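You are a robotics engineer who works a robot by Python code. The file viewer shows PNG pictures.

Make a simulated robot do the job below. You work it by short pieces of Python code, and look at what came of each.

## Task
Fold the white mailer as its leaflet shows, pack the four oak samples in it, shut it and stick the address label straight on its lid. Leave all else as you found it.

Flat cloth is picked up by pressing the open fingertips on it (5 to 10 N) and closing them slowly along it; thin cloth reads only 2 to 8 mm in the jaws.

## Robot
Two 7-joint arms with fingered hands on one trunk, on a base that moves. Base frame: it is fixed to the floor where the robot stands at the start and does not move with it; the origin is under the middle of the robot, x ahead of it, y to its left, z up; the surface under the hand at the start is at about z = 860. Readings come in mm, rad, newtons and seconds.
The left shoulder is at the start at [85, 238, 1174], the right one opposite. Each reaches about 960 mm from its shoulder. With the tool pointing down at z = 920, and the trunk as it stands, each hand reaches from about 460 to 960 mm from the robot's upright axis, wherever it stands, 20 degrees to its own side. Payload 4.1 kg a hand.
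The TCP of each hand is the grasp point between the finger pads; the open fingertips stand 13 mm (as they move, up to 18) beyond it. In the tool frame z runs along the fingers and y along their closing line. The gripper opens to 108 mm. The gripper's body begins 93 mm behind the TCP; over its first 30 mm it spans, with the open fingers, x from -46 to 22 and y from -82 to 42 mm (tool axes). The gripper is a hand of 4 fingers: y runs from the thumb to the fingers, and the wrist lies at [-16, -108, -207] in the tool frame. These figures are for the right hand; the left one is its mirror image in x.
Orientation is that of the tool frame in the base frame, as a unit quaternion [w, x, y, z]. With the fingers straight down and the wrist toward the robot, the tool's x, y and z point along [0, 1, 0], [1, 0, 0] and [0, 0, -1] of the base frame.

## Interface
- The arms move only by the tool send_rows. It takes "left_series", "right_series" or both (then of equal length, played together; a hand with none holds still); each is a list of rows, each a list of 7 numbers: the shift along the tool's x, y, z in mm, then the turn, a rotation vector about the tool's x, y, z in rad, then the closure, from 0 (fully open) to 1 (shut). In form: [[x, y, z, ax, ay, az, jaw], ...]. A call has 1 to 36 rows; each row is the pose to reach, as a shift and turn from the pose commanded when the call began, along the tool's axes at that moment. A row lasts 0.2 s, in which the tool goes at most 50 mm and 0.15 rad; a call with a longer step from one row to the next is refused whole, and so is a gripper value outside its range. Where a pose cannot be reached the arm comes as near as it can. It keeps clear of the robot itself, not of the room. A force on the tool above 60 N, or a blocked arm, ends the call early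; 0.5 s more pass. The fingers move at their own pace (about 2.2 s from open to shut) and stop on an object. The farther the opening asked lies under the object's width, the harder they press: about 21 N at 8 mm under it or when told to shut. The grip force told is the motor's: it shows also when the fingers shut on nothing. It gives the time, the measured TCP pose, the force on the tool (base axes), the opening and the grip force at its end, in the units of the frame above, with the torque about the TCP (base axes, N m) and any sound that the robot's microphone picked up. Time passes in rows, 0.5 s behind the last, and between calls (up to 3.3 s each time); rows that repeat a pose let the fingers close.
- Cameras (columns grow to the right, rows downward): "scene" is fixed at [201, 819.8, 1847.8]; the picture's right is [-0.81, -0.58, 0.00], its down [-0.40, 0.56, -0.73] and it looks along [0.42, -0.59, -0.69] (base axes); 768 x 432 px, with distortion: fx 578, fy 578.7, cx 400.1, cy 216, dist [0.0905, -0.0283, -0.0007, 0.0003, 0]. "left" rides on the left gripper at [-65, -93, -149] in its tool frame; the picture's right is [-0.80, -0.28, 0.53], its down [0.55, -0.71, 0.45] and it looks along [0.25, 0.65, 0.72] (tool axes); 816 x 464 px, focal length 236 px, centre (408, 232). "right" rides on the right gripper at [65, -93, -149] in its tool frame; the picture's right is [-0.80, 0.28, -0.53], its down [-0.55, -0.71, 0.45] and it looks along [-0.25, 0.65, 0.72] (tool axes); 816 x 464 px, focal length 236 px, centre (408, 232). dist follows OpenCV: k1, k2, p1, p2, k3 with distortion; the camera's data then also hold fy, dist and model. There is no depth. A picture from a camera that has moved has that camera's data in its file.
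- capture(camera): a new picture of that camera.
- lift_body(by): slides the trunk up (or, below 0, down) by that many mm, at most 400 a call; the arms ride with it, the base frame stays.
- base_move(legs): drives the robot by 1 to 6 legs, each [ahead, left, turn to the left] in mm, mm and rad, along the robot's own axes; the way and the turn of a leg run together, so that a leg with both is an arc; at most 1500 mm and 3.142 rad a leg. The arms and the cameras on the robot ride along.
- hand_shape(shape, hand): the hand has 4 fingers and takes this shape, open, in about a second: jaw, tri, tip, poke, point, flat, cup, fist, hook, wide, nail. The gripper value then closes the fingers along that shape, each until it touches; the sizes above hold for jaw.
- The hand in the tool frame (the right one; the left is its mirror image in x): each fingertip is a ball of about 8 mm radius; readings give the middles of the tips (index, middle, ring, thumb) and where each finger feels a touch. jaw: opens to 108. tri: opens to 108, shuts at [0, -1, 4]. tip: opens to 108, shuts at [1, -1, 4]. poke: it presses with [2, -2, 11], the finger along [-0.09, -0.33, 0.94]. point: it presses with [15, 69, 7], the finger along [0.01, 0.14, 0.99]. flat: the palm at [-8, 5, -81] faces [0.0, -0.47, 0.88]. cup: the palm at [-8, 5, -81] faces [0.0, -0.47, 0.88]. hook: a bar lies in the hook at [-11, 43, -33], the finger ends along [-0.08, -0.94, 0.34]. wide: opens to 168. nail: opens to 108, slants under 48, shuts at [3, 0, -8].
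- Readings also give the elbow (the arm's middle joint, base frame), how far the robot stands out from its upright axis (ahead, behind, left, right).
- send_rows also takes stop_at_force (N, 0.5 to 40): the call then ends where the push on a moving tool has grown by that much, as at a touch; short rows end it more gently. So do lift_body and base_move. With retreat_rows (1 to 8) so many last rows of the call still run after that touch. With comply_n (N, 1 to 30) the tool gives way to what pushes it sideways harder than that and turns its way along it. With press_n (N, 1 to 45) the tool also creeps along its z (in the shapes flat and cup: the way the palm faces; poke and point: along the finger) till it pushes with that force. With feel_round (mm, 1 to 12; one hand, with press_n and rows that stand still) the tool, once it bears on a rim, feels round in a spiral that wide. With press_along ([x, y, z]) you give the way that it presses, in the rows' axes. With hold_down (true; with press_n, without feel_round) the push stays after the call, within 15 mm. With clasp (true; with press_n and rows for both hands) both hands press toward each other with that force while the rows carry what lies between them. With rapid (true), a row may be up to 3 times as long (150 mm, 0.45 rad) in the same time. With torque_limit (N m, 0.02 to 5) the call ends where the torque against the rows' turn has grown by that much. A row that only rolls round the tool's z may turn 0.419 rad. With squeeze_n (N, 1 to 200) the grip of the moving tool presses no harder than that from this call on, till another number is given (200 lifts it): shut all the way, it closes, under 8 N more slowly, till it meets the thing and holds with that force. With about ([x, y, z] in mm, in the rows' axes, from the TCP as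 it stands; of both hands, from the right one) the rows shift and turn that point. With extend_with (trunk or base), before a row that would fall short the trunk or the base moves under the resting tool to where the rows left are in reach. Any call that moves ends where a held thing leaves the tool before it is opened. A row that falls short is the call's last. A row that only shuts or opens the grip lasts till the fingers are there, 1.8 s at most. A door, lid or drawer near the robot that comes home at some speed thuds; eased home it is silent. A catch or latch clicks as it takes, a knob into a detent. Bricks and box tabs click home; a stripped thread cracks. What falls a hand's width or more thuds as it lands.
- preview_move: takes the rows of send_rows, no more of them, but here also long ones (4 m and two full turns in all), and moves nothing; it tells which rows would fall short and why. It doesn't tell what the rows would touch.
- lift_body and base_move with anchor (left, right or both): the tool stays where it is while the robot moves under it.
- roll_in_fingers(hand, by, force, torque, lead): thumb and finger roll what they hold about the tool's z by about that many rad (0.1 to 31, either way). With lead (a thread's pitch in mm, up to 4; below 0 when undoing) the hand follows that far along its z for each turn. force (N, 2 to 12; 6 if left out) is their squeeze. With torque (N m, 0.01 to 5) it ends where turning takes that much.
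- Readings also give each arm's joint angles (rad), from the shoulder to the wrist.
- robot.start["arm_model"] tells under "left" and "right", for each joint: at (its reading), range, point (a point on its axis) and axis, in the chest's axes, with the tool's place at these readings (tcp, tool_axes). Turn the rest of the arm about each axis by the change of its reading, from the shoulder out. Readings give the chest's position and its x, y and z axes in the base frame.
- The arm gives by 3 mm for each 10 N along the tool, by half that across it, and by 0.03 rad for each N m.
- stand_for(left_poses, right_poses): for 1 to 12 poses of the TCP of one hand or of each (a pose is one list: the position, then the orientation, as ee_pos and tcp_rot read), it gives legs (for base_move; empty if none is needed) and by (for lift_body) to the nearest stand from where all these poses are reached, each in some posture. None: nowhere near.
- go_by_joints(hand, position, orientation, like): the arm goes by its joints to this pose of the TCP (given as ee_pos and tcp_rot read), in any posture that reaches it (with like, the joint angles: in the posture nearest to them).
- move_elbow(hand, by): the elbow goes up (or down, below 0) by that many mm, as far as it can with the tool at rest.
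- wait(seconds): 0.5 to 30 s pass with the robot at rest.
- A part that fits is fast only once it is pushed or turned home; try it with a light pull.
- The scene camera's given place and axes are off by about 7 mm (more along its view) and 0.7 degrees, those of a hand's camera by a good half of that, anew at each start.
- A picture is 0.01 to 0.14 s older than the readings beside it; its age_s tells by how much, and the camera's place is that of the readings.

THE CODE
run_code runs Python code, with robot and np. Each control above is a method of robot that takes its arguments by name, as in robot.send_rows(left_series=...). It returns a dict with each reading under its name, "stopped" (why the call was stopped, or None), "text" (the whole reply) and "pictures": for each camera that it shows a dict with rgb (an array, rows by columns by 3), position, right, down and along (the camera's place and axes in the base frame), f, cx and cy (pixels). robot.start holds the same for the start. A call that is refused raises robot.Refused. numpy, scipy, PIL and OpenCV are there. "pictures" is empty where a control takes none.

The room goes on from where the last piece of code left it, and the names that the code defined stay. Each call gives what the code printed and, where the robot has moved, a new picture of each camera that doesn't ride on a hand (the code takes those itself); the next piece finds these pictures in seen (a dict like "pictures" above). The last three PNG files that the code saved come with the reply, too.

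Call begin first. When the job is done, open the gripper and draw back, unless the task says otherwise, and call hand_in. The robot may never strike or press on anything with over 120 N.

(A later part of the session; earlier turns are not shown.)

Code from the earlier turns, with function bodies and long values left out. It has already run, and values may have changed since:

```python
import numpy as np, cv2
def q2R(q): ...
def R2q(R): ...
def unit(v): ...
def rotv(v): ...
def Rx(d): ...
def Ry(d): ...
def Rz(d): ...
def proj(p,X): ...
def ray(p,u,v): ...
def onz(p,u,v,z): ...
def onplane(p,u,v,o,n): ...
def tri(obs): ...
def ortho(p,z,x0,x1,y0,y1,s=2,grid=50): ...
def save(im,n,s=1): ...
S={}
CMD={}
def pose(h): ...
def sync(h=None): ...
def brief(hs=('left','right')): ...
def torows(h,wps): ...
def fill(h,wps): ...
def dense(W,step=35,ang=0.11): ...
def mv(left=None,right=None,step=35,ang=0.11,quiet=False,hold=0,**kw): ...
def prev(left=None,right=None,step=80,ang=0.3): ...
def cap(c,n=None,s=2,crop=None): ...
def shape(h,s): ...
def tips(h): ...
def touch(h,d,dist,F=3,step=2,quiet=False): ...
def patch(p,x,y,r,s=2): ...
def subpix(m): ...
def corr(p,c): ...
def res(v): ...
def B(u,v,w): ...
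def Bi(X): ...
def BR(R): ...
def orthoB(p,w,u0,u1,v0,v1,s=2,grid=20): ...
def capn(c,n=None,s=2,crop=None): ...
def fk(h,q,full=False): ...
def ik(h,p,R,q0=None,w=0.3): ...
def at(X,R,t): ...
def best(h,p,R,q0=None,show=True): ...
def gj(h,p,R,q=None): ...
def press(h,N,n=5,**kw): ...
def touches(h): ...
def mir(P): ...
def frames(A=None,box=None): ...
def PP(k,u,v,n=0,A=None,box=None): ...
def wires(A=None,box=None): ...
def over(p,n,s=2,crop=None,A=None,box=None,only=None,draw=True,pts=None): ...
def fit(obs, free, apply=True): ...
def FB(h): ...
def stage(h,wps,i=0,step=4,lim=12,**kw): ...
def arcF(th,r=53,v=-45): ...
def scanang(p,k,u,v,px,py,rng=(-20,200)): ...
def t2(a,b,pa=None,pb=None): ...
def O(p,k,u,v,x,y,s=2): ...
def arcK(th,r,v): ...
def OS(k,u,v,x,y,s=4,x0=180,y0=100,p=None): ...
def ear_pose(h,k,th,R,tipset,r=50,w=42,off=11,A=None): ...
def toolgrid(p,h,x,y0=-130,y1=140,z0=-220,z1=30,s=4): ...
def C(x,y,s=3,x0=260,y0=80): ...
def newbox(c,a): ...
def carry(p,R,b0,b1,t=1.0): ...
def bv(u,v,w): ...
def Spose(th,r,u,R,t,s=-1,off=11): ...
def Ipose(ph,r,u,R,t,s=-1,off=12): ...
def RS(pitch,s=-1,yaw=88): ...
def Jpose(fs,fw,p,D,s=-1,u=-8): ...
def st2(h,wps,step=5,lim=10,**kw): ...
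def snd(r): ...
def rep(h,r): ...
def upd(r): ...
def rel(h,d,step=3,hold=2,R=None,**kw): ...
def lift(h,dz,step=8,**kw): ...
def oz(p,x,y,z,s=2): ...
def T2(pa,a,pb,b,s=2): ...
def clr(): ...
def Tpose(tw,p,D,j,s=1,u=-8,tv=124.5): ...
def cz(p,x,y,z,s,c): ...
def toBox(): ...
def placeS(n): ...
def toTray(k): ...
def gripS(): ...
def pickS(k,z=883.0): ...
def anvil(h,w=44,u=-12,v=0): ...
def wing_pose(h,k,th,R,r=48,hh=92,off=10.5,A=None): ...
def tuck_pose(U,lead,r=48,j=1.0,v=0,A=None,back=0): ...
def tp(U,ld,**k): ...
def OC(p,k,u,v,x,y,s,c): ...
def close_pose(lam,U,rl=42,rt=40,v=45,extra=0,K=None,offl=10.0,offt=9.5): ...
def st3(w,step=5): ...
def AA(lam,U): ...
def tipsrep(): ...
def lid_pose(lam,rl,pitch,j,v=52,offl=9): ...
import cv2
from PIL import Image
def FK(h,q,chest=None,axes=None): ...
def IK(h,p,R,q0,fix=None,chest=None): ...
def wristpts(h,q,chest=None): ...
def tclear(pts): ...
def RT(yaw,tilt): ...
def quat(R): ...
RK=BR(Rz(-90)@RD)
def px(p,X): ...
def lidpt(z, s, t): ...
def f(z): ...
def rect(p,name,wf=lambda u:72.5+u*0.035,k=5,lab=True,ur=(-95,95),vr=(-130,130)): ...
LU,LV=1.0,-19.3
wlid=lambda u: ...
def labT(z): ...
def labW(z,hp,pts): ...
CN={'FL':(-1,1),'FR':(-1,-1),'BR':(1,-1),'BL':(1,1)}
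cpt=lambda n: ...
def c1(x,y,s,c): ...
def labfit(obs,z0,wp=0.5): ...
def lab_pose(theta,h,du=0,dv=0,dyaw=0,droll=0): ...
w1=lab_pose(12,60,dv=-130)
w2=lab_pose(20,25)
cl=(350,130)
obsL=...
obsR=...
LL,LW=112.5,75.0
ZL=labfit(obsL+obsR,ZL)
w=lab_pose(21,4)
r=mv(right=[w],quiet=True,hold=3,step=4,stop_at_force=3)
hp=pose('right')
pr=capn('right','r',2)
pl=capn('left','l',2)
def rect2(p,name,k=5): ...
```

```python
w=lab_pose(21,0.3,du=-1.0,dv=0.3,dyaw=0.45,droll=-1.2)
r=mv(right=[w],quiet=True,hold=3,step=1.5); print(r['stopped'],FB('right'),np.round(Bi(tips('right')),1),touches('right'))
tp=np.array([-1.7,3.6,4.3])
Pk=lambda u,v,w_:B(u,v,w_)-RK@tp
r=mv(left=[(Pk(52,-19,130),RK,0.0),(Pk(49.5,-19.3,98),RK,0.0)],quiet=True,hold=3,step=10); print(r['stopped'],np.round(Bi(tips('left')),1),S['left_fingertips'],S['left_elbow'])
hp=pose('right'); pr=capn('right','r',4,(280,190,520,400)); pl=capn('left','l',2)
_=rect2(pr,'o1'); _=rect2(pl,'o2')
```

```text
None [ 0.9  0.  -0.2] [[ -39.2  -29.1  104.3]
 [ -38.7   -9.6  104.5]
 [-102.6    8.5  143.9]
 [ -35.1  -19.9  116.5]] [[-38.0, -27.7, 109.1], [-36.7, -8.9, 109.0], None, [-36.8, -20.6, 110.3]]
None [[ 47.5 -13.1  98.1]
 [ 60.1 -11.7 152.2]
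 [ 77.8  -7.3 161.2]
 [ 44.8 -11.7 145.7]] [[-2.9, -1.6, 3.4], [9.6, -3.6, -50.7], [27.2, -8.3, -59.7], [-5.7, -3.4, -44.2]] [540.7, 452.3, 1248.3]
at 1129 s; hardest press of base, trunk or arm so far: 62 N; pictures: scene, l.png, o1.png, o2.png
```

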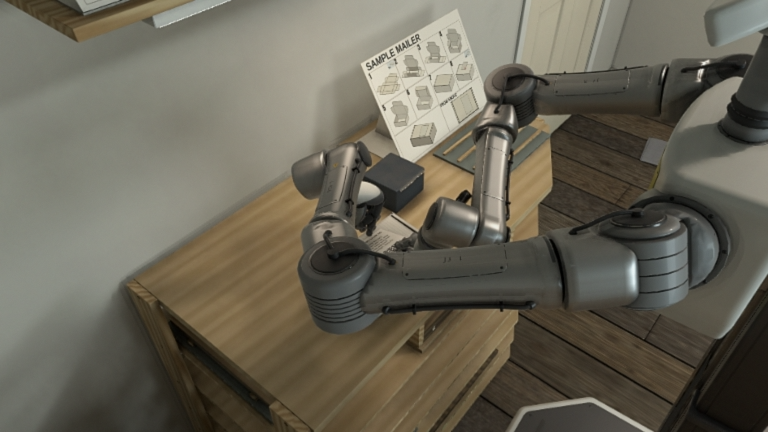

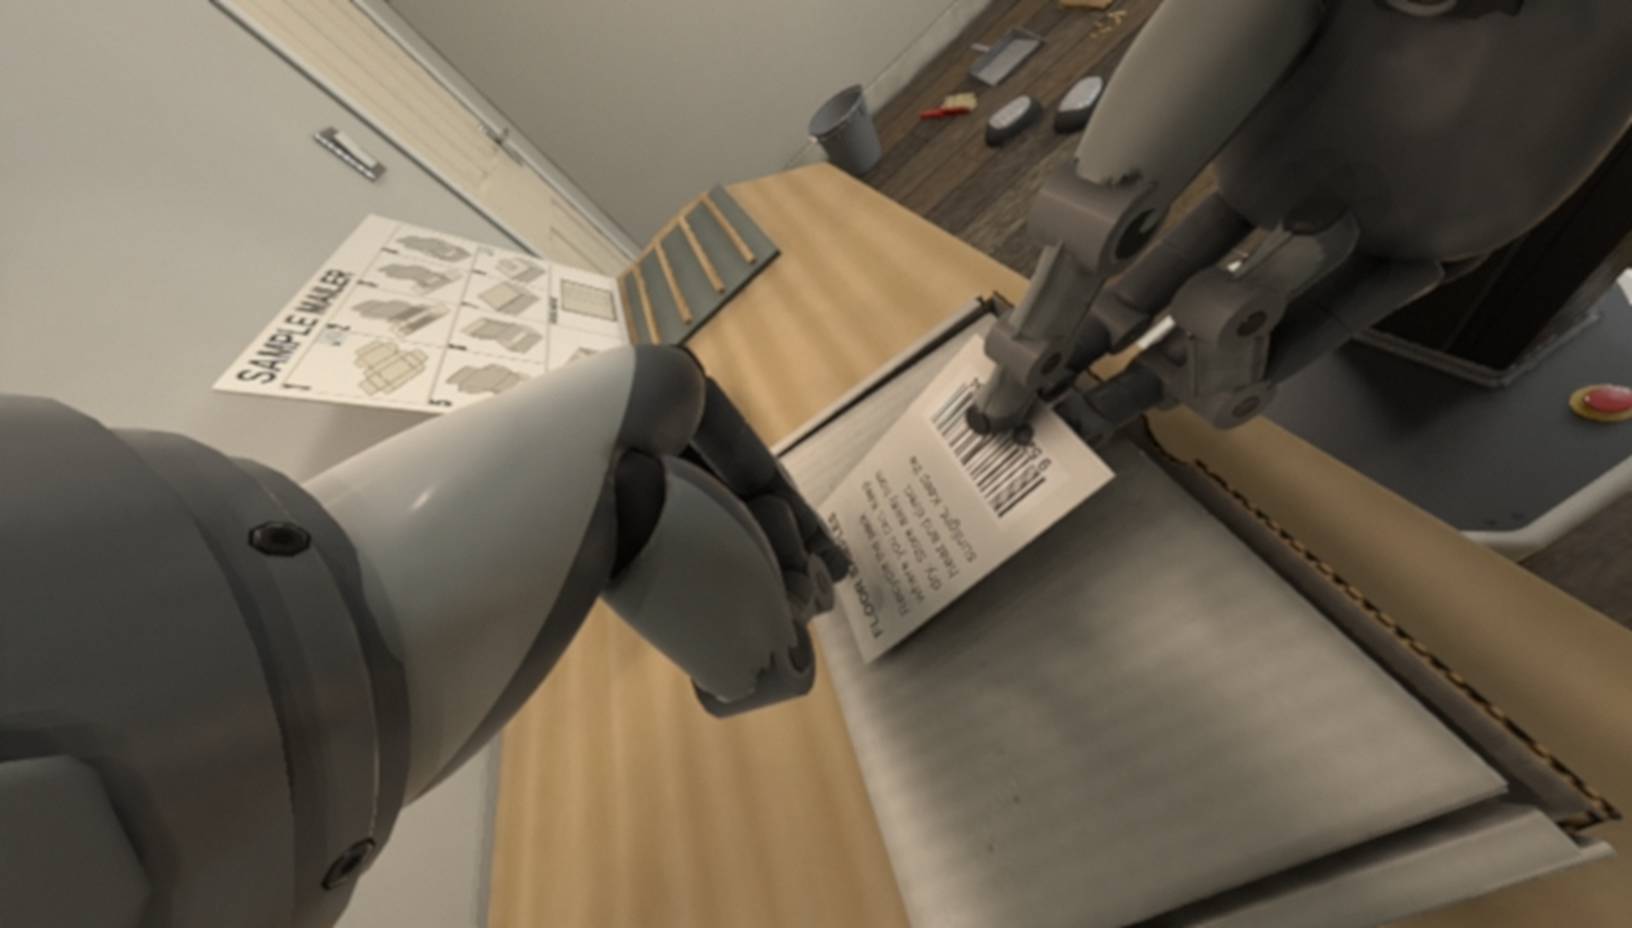

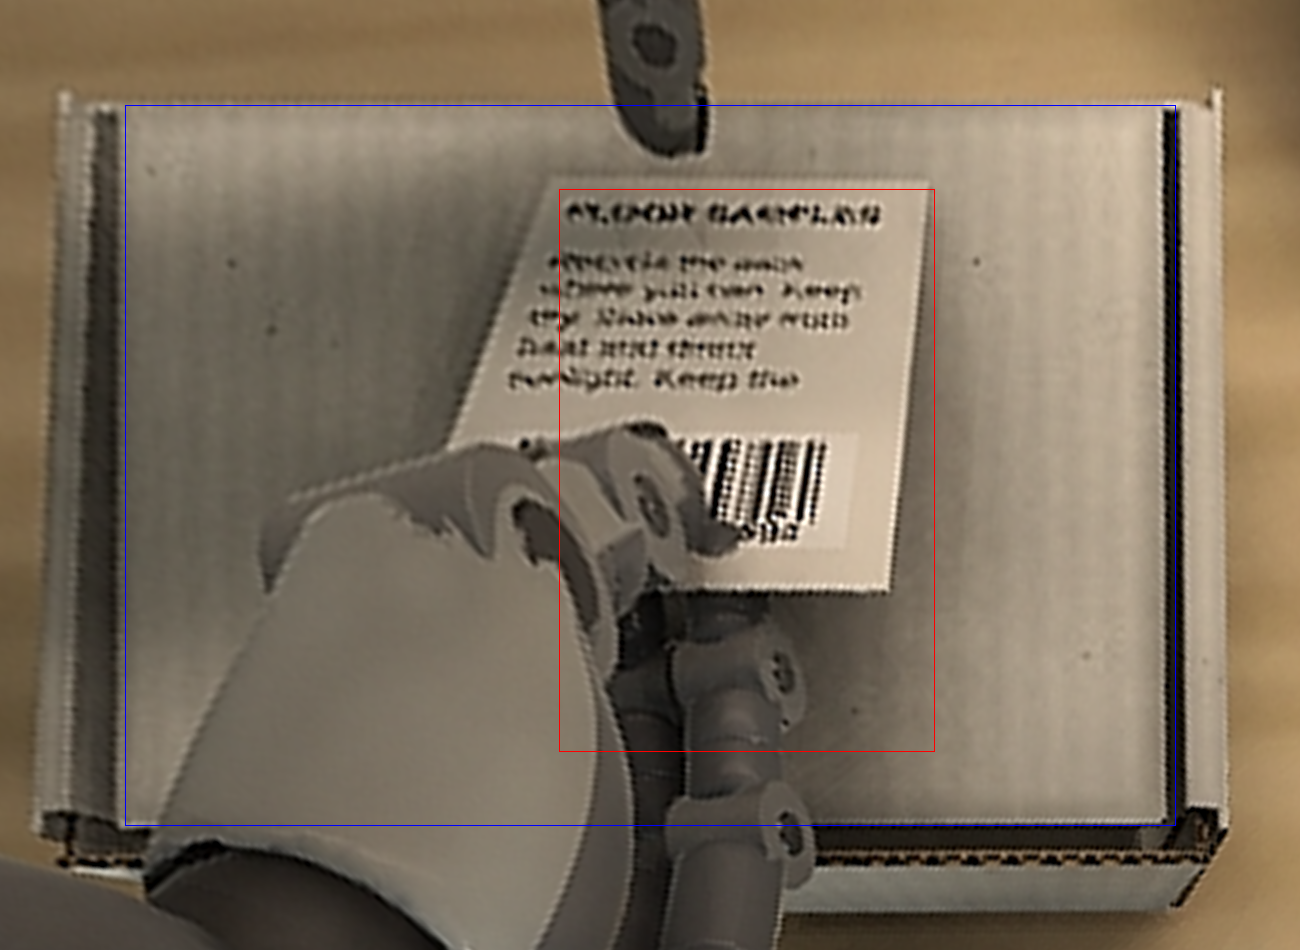

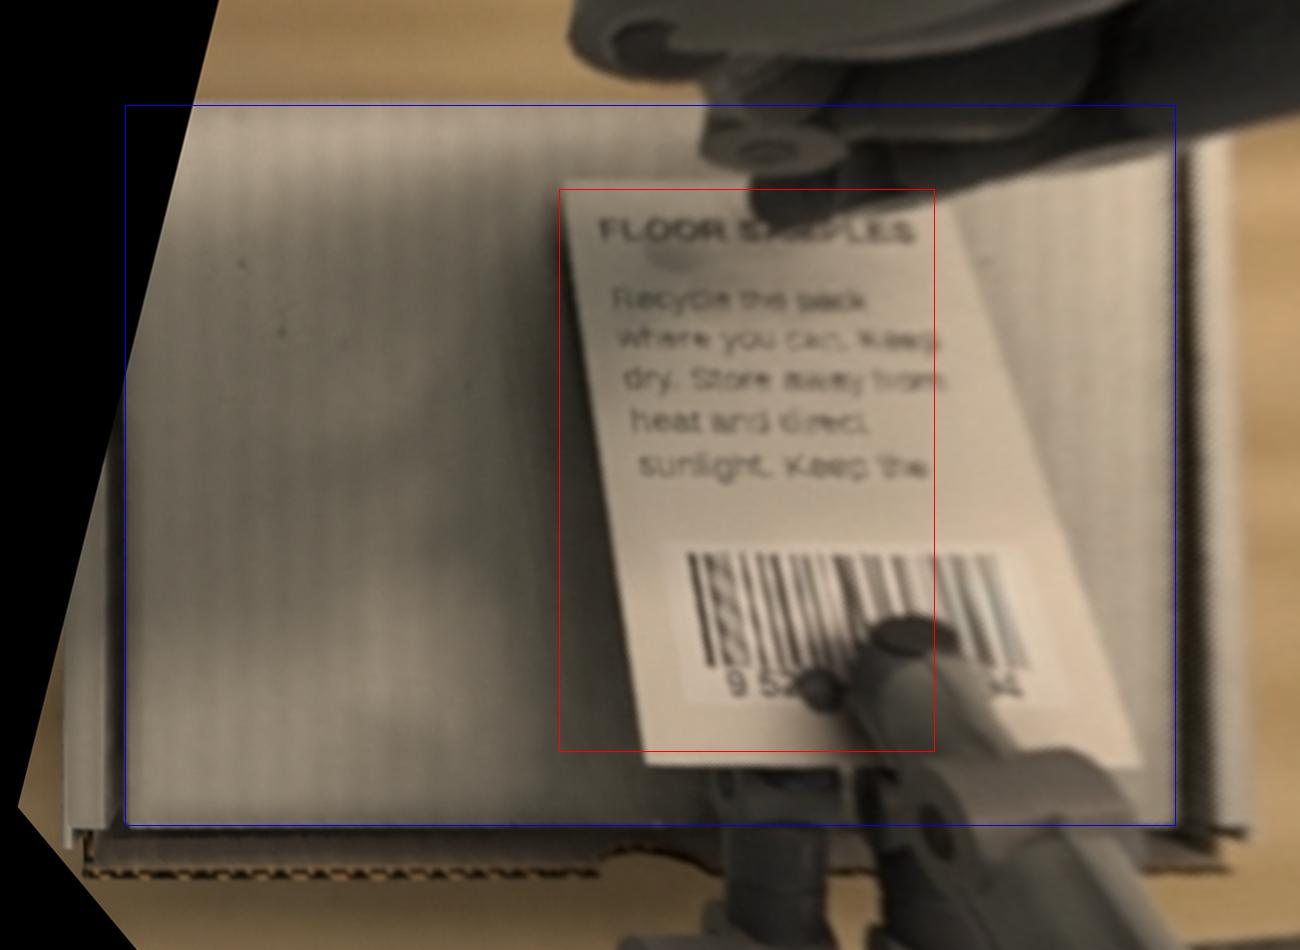

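```python
tp=np.array(S['left_fingertips'][0])
r=mv(left=[(Pk(50,-19.5,96),RK,0.0),(Pk(50,-19.5,89.5),RK,0.0)],quiet=True,hold=3,step=2); print(r['stopped'],np.round(Bi(tips('left'))[0],1),FB('left'),touches('left'))
r=press('left',2.0,10,hold_down=True,press_along=[0,0,1])
print(np.round(Bi(tips('left'))[0],1),FB('left'),touches('left'),'| R',FB('right'),touches('right'))
pr=capn('right','r',4,(280,190,520,400)); pl=capn('left','l',2)
_=rect2(pr,'o1'); _=rect2(pl,'o2')
```

```text
None [ 49.8 -18.9  88.8] [ 0.   0.4 -0.7] None
left p [763.  119.6 950. ] F [1.1, 0.2, 2.0] M [-0.02, -0.03, 0.02] w 0.0 g 0.0 cmd-err [0. 0. 0.] 0.0
  | left_touch: [[-5.2, 5.3, 12.3], -, -, -] / right_touch: [[9.1, 0.0, 2.6], [-9.4, -1.3, 5.0], -, [0.4, -0.5, 3.4]] / left joints allow a turn about the tool's z of: [2.443, -1.047] / hardest press of base, trunk or arm so far: 62 N / stops so far: 2
[ 51.  -21.3  86. ] [1.1 0.4 2. ] [[47.8, -25.9, 77.7], None, None, None] | R [-0.5  0.  -0.2] [[-37.8, -28.6, 110.1], [-35.3, -10.1, 109.4], None, [-36.9, -19.9, 109.8]]
at 1134 s; hardest press of base, trunk or arm so far: 62 N; pictures: scene, l.png, o1.png, o2.png
```

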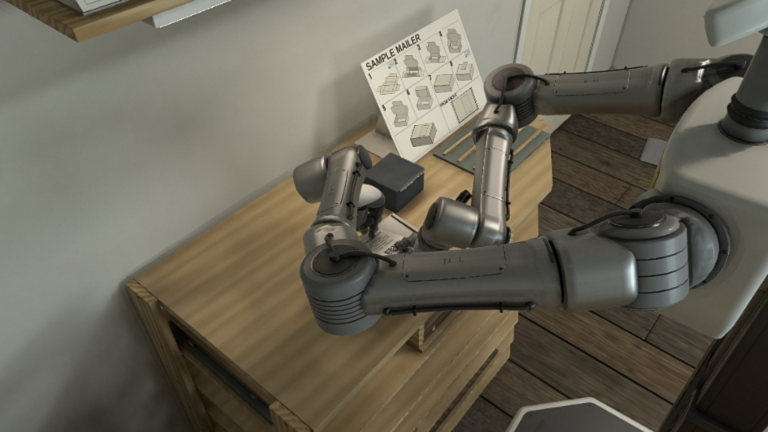

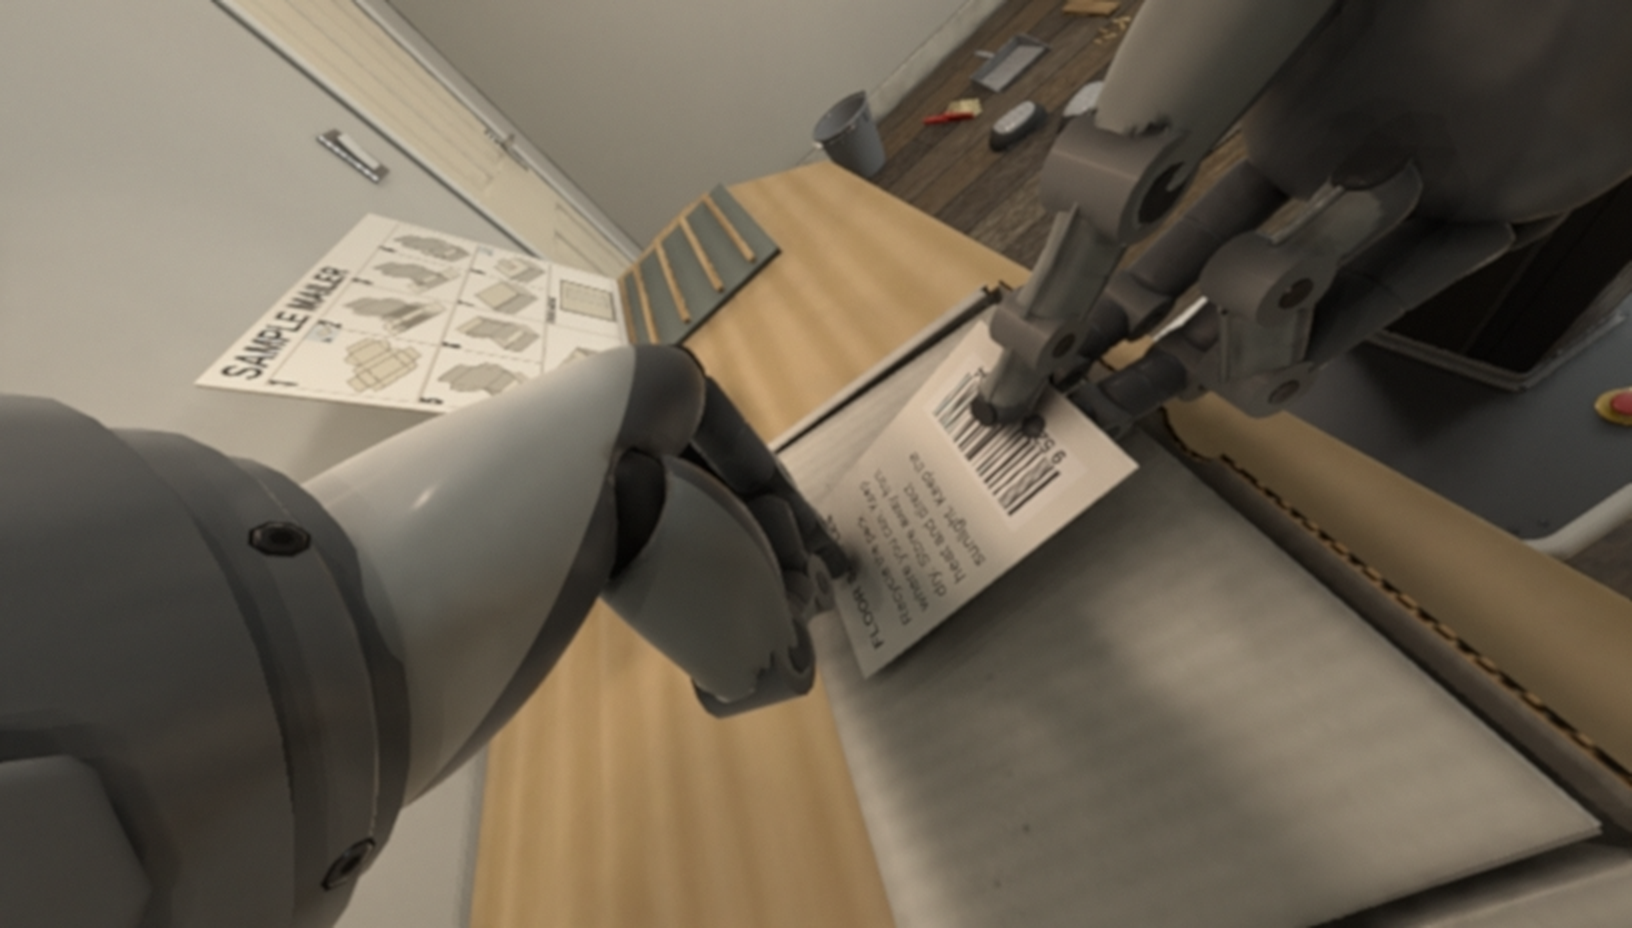

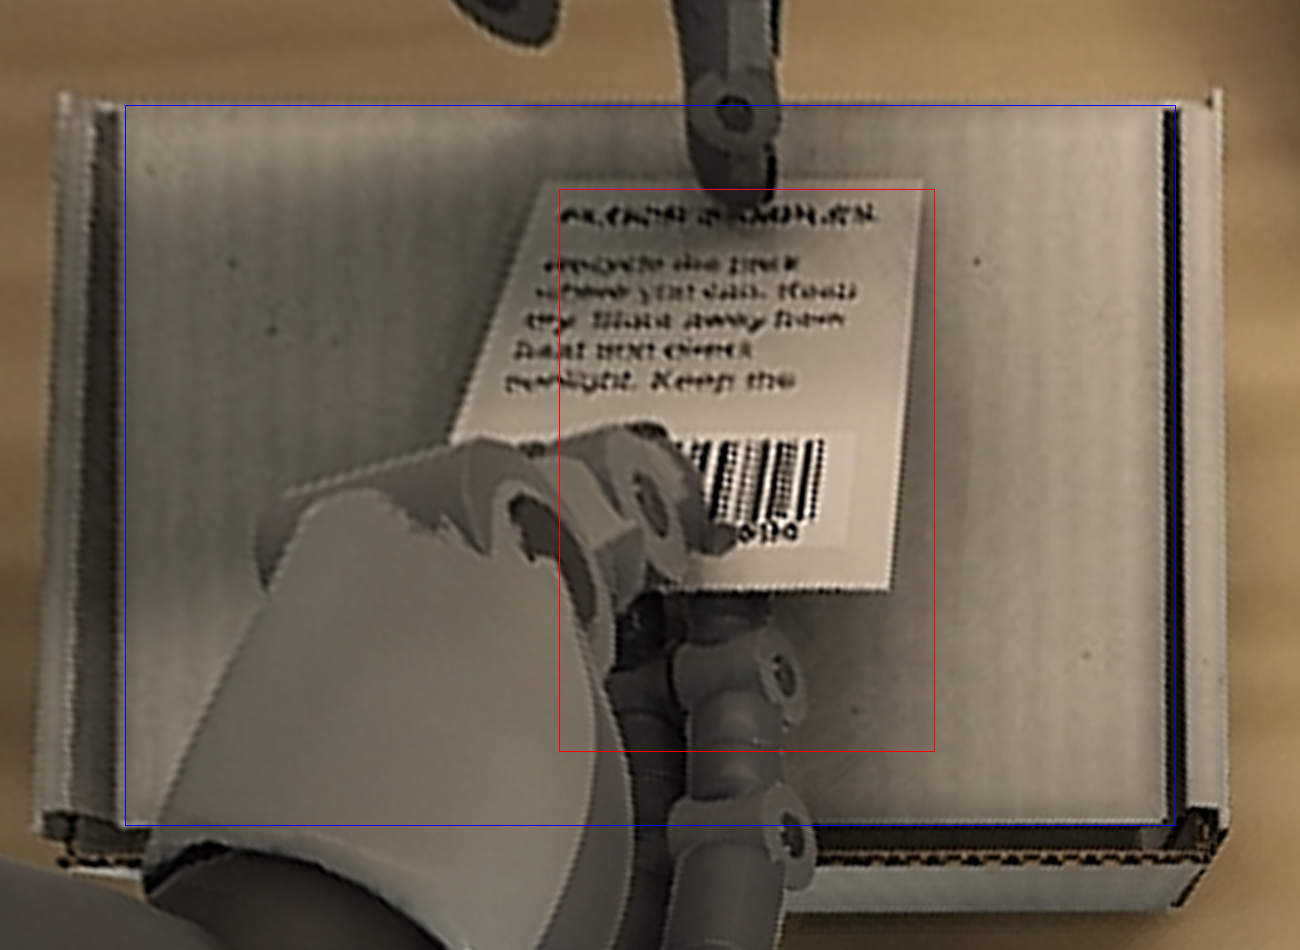

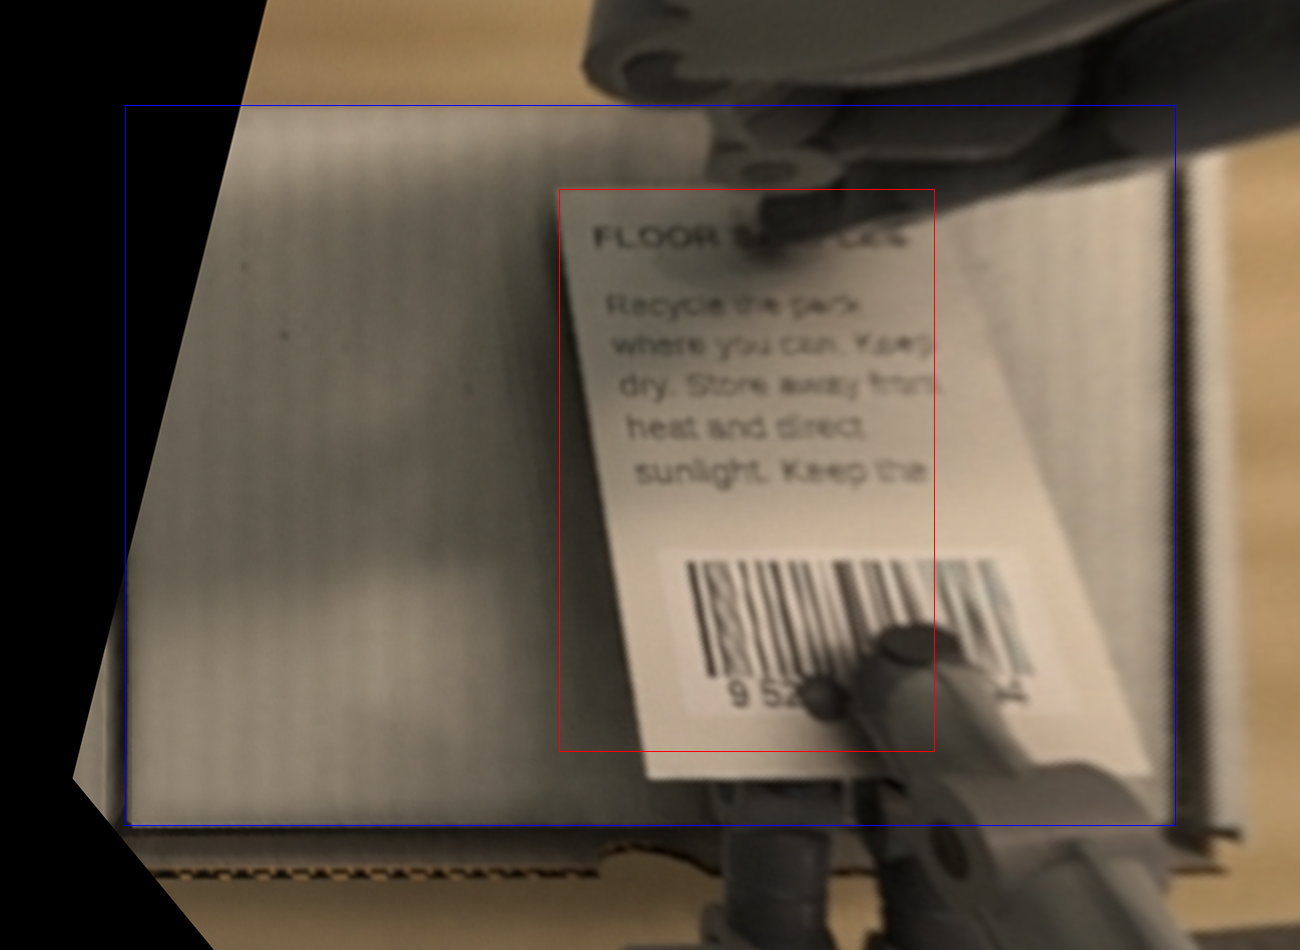

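```python
p,R=CMD['right']
r=mv(right=[(p,R,0.9)],quiet=True,hold=4); print(r['stopped'],np.round(Bi(tips('right')),1),touches('right'),FB('right'),'| L',FB('left'),touches('left'))
pr=capn('right','r',4,(280,190,520,400)); pl=capn('left','l',2)
_=rect2(pr,'o1'); _=rect2(pl,'o2')
```

```text
None [[-41.8 -29.4  97.6]
 [-41.9  -9.6  97.1]
 [-92.    8.6 142. ]
 [-31.6 -18.7 122.2]] None [ 0.1 -0.3 -0.6] | L [ 0.1 -0.8  2.1] [[46.8, -24.3, 77.7], None, None, None]
at 1136 s; hardest press of base, trunk or arm so far: 62 N; pictures: scene, l.png, o1.png, o2.png
```

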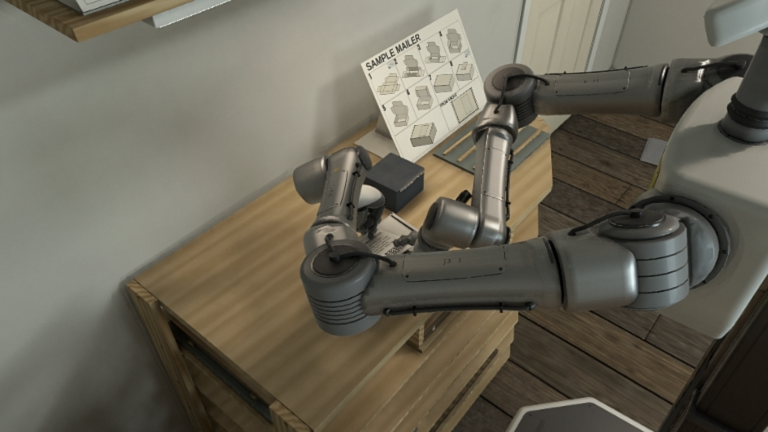

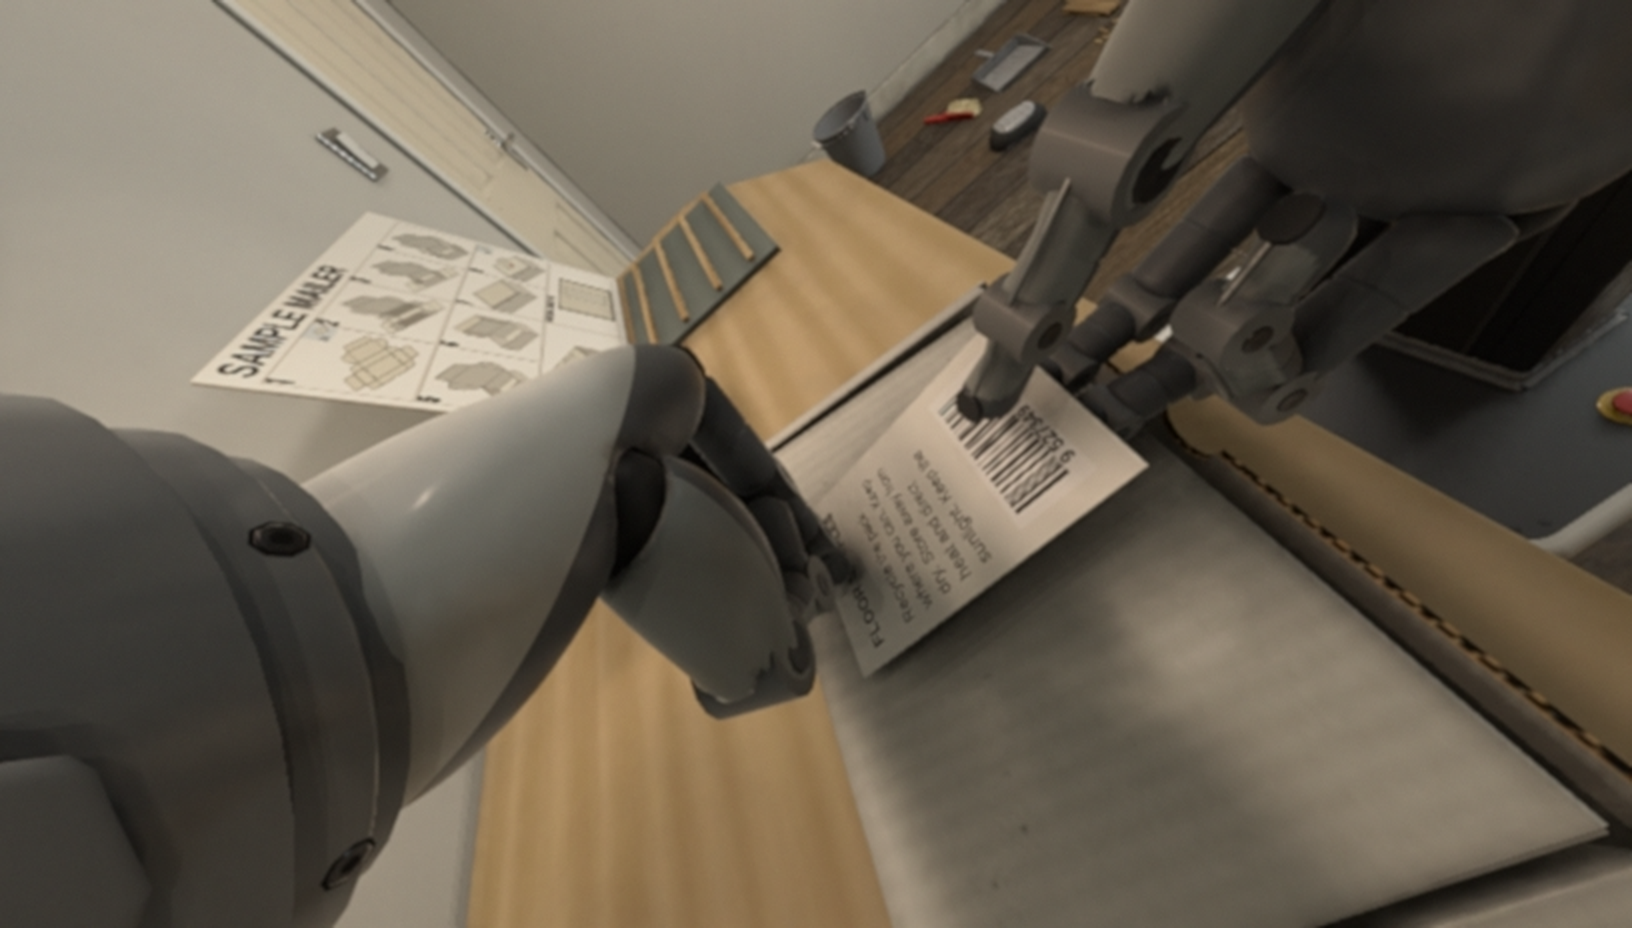

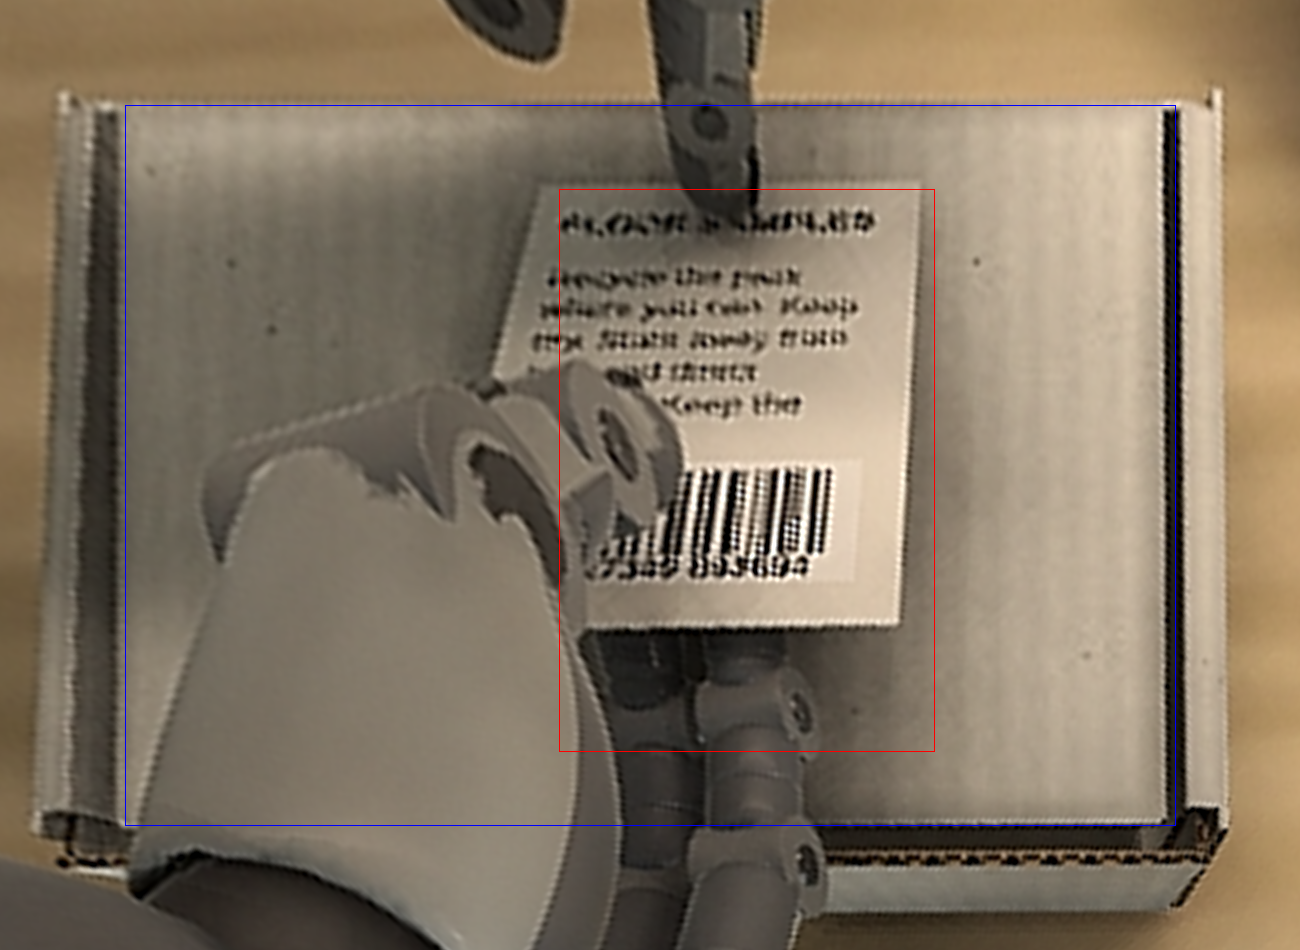

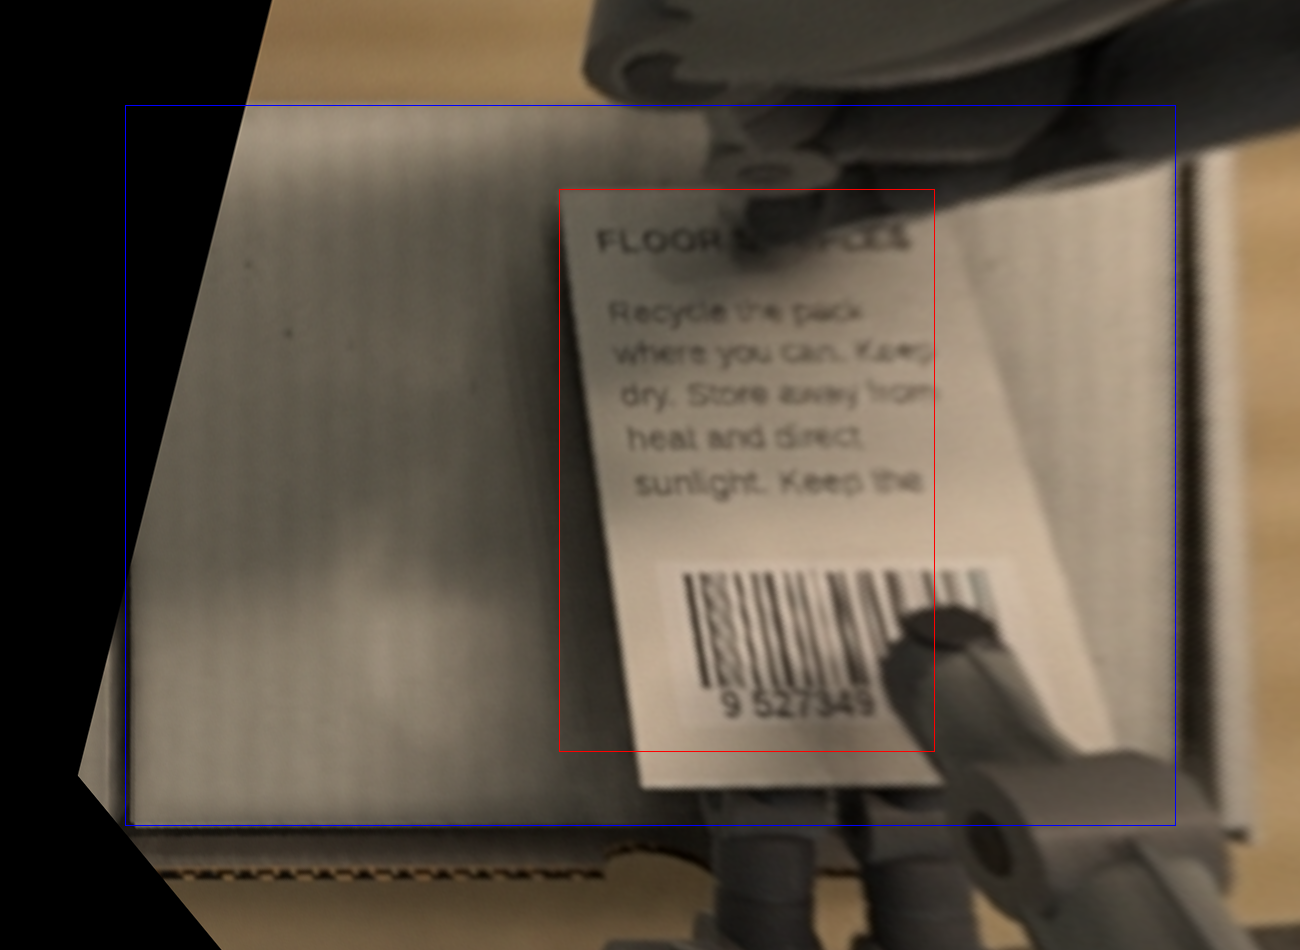

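```python
r=rel('right',bv(-24,0,1),step=1.5,hold=3); print(r['stopped'],np.round(Bi(tips('right')),1),touches('right'),FB('right'),'| L',FB('left'),touches('left'))
print([l for l in r['text'].split('\n') if 'sound' in l.lower() or 'heard' in l.lower()])
pr=capn('right','r',4,(280,190,520,400)); pl=capn('left','l',2)
_=rect2(pr,'o1'); _=rect2(pl,'o2')
```

```text
None [[ -66.   -29.5   97. ]
 [ -66.1   -9.7   96.5]
 [-116.2    8.5  141.4]
 [ -55.8  -18.8  121.6]] None [-0.4  0.6 -0.1] | L [ 0.4 -0.1 -0.2] None
[]
at 1140 s; hardest press of base, trunk or arm so far: 62 N; pictures: scene, l.png, o1.png, o2.png
```

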